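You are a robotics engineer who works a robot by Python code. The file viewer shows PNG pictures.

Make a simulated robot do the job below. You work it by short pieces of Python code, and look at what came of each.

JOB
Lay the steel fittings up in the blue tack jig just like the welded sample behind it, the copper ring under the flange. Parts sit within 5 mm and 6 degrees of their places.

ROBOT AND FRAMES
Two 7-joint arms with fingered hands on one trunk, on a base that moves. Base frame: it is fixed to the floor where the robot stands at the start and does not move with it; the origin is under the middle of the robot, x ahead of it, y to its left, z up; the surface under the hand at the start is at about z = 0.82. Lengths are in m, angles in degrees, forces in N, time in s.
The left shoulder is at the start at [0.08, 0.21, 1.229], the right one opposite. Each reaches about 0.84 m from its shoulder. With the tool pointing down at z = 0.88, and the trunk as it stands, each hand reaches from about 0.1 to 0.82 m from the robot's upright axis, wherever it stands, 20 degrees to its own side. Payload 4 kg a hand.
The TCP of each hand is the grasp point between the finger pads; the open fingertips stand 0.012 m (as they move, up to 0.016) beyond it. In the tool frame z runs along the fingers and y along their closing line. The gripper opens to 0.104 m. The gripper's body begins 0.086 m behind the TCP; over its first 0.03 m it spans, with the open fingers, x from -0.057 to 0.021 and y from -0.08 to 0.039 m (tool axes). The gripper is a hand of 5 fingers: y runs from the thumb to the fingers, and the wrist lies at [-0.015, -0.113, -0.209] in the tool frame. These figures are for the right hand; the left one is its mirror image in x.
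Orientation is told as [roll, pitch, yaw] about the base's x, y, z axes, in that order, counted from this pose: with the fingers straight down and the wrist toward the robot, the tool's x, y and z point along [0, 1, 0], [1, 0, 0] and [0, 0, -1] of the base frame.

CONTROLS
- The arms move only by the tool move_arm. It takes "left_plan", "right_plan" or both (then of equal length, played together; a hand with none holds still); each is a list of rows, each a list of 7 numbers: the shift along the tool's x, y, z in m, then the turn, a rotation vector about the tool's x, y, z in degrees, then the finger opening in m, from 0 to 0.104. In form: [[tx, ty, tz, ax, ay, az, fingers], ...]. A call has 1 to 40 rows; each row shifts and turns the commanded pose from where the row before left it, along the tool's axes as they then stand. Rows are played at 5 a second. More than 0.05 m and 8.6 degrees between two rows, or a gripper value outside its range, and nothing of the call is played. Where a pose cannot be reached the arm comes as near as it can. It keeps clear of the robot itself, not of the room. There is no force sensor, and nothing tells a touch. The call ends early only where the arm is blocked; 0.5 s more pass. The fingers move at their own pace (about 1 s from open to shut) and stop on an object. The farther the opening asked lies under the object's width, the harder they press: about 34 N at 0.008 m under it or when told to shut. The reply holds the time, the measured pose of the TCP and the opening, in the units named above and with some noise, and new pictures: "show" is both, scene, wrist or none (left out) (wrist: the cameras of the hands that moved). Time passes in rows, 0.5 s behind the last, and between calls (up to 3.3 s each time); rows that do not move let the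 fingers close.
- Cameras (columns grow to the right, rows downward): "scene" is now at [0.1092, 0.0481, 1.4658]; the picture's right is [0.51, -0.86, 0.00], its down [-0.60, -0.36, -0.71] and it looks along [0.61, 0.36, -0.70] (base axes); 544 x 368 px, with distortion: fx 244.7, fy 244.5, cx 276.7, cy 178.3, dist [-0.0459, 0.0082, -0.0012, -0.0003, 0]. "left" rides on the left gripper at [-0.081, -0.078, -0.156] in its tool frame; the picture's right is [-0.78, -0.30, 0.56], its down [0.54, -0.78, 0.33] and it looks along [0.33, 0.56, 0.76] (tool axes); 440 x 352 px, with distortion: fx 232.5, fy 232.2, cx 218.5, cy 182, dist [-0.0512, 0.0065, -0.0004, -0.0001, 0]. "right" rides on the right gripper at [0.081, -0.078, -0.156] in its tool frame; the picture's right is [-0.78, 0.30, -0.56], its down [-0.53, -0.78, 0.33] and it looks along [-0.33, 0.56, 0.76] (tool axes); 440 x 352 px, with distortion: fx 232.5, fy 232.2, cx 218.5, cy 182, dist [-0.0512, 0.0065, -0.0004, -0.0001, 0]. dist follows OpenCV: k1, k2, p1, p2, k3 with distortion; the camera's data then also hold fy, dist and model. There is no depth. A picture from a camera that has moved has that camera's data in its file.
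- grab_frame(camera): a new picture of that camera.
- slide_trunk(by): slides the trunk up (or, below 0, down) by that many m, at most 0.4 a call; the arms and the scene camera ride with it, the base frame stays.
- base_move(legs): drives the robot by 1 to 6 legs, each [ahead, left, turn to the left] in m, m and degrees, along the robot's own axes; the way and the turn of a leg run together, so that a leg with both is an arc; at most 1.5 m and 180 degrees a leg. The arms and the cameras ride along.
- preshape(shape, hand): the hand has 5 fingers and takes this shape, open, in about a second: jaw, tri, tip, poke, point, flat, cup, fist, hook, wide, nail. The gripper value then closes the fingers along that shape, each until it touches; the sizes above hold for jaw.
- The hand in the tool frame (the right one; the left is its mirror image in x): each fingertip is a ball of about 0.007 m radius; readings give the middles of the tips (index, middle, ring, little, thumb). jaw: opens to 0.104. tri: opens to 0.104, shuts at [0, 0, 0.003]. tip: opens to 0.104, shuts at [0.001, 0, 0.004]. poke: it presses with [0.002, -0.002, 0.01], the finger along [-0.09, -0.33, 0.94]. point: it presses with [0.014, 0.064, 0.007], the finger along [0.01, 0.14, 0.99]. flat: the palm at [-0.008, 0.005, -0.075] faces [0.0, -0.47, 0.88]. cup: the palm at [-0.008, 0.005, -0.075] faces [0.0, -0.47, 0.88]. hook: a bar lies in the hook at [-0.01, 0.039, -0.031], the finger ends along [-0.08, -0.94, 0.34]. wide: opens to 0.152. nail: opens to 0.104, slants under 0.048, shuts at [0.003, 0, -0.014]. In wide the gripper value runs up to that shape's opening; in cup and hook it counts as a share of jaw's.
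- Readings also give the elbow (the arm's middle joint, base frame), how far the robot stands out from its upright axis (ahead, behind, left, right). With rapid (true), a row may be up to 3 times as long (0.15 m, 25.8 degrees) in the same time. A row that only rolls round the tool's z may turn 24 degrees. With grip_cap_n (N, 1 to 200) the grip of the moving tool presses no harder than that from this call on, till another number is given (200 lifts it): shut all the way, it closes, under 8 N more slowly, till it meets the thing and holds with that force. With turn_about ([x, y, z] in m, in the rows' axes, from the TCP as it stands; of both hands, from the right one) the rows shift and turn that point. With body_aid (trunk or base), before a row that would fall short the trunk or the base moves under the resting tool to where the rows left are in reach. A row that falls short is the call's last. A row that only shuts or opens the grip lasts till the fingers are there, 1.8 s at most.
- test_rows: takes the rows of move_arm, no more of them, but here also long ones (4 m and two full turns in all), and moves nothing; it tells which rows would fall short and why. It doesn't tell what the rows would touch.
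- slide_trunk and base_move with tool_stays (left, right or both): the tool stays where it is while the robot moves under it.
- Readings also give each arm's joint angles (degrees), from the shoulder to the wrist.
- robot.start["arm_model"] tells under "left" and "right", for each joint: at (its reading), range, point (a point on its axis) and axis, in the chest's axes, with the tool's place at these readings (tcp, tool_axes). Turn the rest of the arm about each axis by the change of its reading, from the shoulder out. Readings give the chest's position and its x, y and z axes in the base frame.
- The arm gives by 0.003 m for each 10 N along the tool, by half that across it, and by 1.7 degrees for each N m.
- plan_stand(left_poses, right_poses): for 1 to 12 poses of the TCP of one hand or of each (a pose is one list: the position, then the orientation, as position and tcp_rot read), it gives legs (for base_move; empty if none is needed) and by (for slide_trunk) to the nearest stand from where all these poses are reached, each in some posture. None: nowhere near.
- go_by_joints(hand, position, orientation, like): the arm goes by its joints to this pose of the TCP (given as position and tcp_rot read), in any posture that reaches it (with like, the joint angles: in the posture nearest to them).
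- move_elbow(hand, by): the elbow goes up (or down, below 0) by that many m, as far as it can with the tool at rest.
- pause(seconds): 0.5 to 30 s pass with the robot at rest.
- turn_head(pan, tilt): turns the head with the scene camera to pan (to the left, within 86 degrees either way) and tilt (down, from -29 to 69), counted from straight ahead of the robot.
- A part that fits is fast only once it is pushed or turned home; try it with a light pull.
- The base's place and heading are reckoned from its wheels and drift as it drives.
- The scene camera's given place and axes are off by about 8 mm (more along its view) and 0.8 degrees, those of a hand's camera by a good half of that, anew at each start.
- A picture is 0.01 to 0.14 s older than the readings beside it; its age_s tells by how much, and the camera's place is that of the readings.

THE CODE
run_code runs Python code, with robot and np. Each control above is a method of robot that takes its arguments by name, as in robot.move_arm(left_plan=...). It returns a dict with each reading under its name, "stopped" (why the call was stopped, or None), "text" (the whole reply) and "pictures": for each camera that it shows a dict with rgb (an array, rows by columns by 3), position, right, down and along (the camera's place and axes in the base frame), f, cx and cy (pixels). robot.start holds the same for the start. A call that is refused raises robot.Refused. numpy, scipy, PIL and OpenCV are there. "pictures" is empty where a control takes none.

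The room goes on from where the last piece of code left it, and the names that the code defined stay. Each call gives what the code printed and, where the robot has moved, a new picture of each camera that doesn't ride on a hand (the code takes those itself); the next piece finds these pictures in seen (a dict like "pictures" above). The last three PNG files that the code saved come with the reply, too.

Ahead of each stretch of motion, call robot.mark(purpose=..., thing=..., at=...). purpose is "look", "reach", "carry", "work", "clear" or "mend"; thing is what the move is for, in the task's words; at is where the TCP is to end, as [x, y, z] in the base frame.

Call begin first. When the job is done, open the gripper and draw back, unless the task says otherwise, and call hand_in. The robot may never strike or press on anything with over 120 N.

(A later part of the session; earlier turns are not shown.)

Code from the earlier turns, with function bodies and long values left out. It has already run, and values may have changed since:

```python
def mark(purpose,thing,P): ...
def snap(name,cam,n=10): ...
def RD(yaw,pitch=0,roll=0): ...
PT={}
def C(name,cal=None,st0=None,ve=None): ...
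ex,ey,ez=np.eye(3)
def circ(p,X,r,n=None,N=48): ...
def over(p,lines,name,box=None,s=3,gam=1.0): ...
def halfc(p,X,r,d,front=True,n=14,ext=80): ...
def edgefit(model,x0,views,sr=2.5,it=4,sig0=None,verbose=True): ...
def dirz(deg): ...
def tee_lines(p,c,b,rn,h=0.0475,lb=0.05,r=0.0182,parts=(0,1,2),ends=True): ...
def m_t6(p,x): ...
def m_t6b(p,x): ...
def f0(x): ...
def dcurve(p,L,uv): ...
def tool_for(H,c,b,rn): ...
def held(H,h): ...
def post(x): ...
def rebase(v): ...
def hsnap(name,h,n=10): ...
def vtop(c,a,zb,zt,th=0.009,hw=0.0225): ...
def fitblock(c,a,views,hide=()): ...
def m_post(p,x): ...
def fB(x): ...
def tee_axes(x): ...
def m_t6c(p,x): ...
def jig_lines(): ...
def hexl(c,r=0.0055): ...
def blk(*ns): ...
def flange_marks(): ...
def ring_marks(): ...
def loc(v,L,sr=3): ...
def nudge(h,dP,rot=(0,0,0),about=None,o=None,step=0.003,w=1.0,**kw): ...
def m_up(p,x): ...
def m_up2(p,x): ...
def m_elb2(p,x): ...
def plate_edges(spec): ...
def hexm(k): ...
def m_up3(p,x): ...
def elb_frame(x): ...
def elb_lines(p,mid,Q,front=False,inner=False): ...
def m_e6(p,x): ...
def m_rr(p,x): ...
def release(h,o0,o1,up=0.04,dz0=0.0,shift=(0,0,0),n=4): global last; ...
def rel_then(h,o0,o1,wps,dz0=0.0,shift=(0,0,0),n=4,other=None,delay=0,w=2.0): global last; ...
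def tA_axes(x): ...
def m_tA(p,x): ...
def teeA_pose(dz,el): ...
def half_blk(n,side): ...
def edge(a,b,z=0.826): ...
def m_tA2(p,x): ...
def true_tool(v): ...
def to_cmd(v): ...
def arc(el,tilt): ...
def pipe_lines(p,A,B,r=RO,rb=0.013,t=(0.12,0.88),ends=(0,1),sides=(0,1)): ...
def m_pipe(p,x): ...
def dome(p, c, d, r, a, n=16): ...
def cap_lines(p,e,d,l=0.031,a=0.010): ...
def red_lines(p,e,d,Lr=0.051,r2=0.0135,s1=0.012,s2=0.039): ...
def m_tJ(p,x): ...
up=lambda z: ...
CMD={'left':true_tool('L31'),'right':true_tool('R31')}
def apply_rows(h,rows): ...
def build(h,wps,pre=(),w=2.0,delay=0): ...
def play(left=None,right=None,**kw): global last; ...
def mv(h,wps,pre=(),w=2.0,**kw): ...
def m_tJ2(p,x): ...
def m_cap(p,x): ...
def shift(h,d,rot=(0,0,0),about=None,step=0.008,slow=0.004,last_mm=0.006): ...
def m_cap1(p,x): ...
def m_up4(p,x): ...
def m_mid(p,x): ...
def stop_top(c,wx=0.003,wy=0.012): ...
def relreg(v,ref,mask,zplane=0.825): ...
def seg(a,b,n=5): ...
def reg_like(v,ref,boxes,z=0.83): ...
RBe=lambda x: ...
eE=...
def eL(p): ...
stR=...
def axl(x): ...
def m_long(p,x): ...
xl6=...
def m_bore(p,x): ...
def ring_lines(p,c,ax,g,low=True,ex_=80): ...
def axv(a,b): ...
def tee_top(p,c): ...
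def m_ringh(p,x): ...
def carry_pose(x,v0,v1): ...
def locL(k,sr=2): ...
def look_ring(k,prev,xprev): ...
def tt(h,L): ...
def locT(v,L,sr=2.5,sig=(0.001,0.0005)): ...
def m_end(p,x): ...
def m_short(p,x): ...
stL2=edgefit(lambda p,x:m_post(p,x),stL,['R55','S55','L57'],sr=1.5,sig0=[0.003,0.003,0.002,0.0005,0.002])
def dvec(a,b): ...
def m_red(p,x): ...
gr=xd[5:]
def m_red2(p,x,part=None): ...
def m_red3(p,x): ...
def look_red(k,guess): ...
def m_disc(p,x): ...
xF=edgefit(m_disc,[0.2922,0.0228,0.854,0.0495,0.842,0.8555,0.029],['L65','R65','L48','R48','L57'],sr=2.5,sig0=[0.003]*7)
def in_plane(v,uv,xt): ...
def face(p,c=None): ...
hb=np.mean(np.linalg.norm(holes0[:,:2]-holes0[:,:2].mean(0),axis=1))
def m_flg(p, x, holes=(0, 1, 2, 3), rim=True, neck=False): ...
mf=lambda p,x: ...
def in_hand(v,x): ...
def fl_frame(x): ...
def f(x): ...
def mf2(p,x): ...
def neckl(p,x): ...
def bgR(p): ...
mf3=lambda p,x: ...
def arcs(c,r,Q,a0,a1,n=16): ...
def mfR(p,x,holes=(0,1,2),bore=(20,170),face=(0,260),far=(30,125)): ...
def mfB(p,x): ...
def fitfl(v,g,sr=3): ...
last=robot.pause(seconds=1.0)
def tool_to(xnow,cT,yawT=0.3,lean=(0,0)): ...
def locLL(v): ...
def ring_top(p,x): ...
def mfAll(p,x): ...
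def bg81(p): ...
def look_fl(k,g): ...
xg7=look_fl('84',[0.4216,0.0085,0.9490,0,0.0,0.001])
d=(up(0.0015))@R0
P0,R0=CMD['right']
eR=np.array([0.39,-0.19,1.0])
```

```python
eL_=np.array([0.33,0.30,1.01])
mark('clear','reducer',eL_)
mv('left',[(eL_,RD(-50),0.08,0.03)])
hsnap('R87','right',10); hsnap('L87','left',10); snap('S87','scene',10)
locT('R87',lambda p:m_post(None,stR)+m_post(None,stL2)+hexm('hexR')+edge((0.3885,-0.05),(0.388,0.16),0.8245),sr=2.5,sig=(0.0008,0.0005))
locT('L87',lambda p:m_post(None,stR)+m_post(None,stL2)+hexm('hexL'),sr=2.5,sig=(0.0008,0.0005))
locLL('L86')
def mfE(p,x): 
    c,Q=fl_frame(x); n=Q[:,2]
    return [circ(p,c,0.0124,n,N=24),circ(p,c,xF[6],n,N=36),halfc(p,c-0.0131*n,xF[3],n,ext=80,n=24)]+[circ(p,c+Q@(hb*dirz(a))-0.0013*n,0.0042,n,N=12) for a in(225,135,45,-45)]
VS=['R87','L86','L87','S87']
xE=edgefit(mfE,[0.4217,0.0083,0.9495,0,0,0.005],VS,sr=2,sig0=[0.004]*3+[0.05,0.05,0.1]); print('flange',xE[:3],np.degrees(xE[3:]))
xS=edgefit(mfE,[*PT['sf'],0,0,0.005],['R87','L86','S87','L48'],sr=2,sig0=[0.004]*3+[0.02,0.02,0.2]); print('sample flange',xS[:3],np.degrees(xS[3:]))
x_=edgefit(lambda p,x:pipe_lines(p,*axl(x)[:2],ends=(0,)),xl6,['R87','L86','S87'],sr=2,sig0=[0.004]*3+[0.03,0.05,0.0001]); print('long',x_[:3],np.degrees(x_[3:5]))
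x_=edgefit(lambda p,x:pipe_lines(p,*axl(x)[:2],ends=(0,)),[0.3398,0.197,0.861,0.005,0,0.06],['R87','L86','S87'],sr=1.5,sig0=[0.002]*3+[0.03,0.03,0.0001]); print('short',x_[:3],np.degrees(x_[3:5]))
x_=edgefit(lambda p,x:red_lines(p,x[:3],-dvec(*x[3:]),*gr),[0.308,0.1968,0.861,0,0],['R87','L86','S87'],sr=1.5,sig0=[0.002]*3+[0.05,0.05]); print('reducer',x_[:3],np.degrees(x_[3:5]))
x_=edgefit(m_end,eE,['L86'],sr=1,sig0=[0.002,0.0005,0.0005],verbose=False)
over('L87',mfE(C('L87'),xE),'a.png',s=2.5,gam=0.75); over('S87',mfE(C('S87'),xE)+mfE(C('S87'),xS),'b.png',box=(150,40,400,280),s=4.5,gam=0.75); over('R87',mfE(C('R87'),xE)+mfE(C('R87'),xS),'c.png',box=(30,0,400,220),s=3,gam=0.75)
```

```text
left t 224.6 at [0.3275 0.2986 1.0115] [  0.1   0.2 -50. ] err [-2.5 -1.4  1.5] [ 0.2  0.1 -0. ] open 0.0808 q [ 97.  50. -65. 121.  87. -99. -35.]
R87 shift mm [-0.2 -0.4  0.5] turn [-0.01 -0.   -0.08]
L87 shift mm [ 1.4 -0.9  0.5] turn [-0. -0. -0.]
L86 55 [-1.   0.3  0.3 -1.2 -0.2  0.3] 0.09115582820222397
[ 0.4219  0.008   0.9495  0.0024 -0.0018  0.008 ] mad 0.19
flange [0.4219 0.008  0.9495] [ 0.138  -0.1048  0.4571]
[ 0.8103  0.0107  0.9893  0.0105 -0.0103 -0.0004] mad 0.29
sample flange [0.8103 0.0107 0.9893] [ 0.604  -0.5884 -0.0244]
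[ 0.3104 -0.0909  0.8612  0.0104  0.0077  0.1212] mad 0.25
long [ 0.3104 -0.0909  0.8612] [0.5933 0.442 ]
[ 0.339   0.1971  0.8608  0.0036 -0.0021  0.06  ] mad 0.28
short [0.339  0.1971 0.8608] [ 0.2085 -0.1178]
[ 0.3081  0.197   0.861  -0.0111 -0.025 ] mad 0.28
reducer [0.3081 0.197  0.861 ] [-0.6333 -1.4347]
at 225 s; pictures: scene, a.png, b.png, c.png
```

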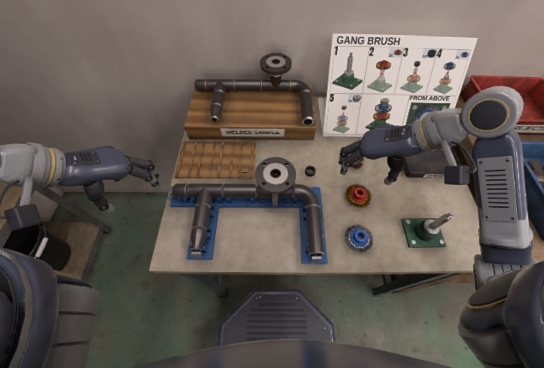

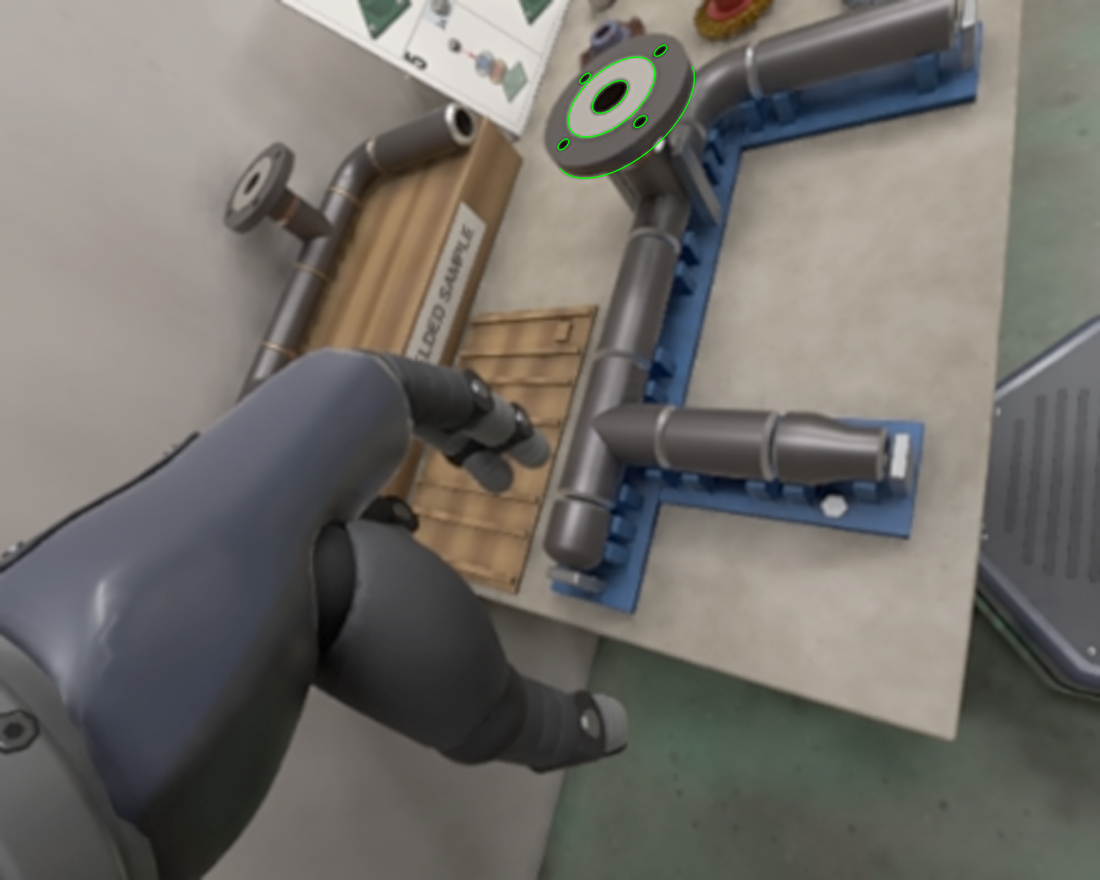

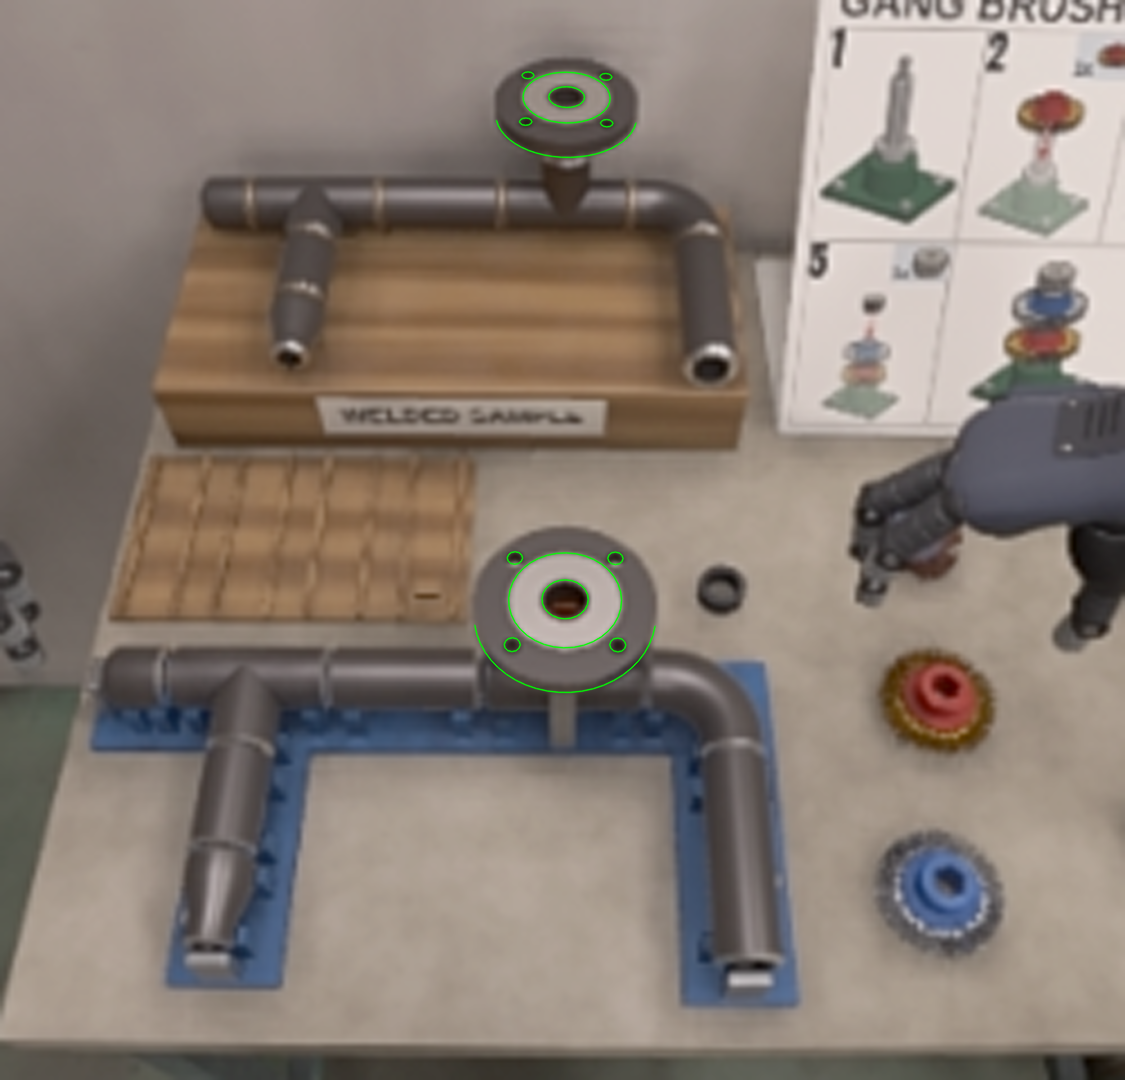

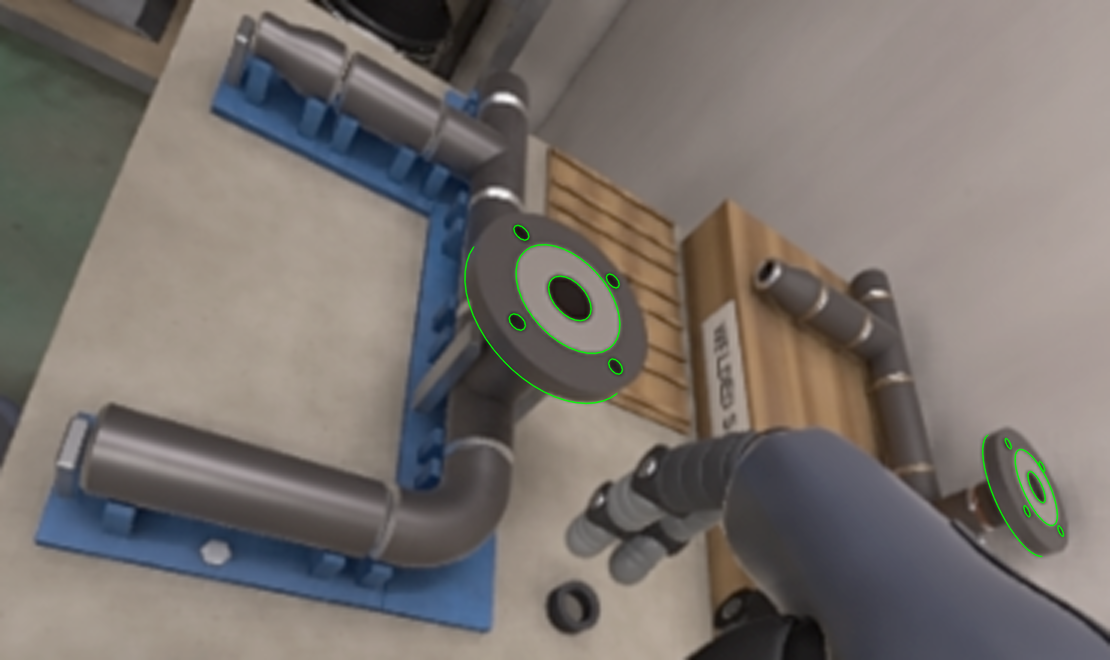

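```python
off=xS[:3]-xE[:3]; print('sample - jig',off)
mine={'long pipe open end':(np.array([0.3104-0.0603,-0.0905,0.861]),0.0126),'reducer small end':(np.array([0.3081-0.051,0.1969,0.861]),0.0078)}
L=[]
for k,(X,r) in mine.items():
    vs=['S87','L86','L48','L87'] if r>0.01 else ['S87','R87','R48','R66']
    x=edgefit(lambda p,x:[circ(p,x,r,ex,N=24)],X+off,vs,sr=1.8,sig0=[0.005]*3,verbose=False); print(k,'mine minus sample, mm',np.round((X+off-x)*1e3,1)); L.append(circ(None,x,r,ex,N=24))
over('S87',L,'a.png',box=(185,45,330,135),s=7,gam=0.75)
```

```text
sample - jig [0.3884 0.0027 0.0398]
long pipe open end mine minus sample, mm [-1.   1.5  0. ]
reducer small end mine minus sample, mm [-0.7  1.2  0.2]
at 225 s; pictures: a.png
```

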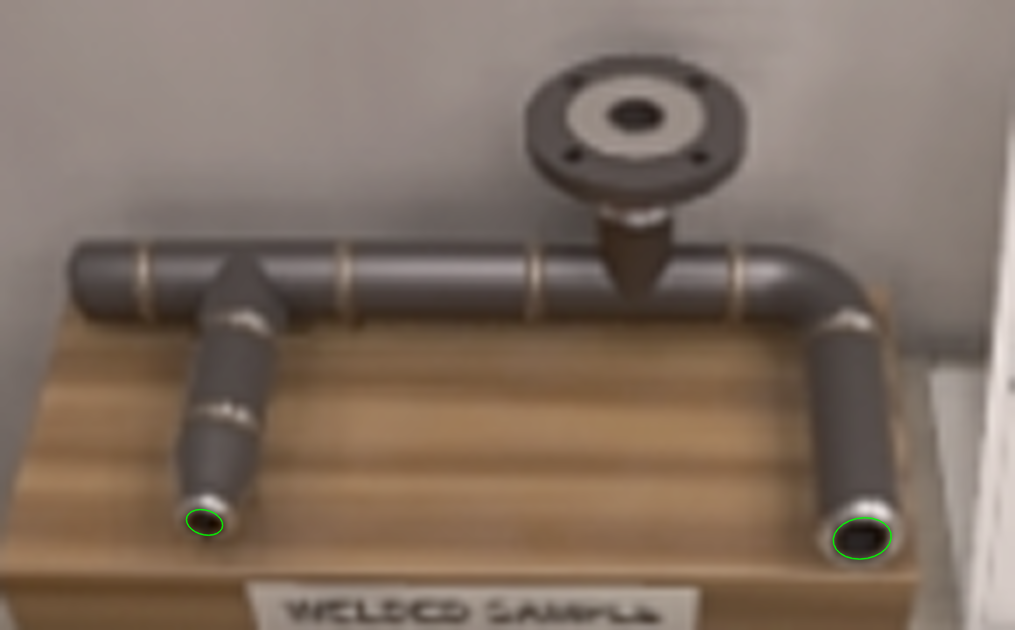

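Request:
hand_in()

```text
Handed in.
```

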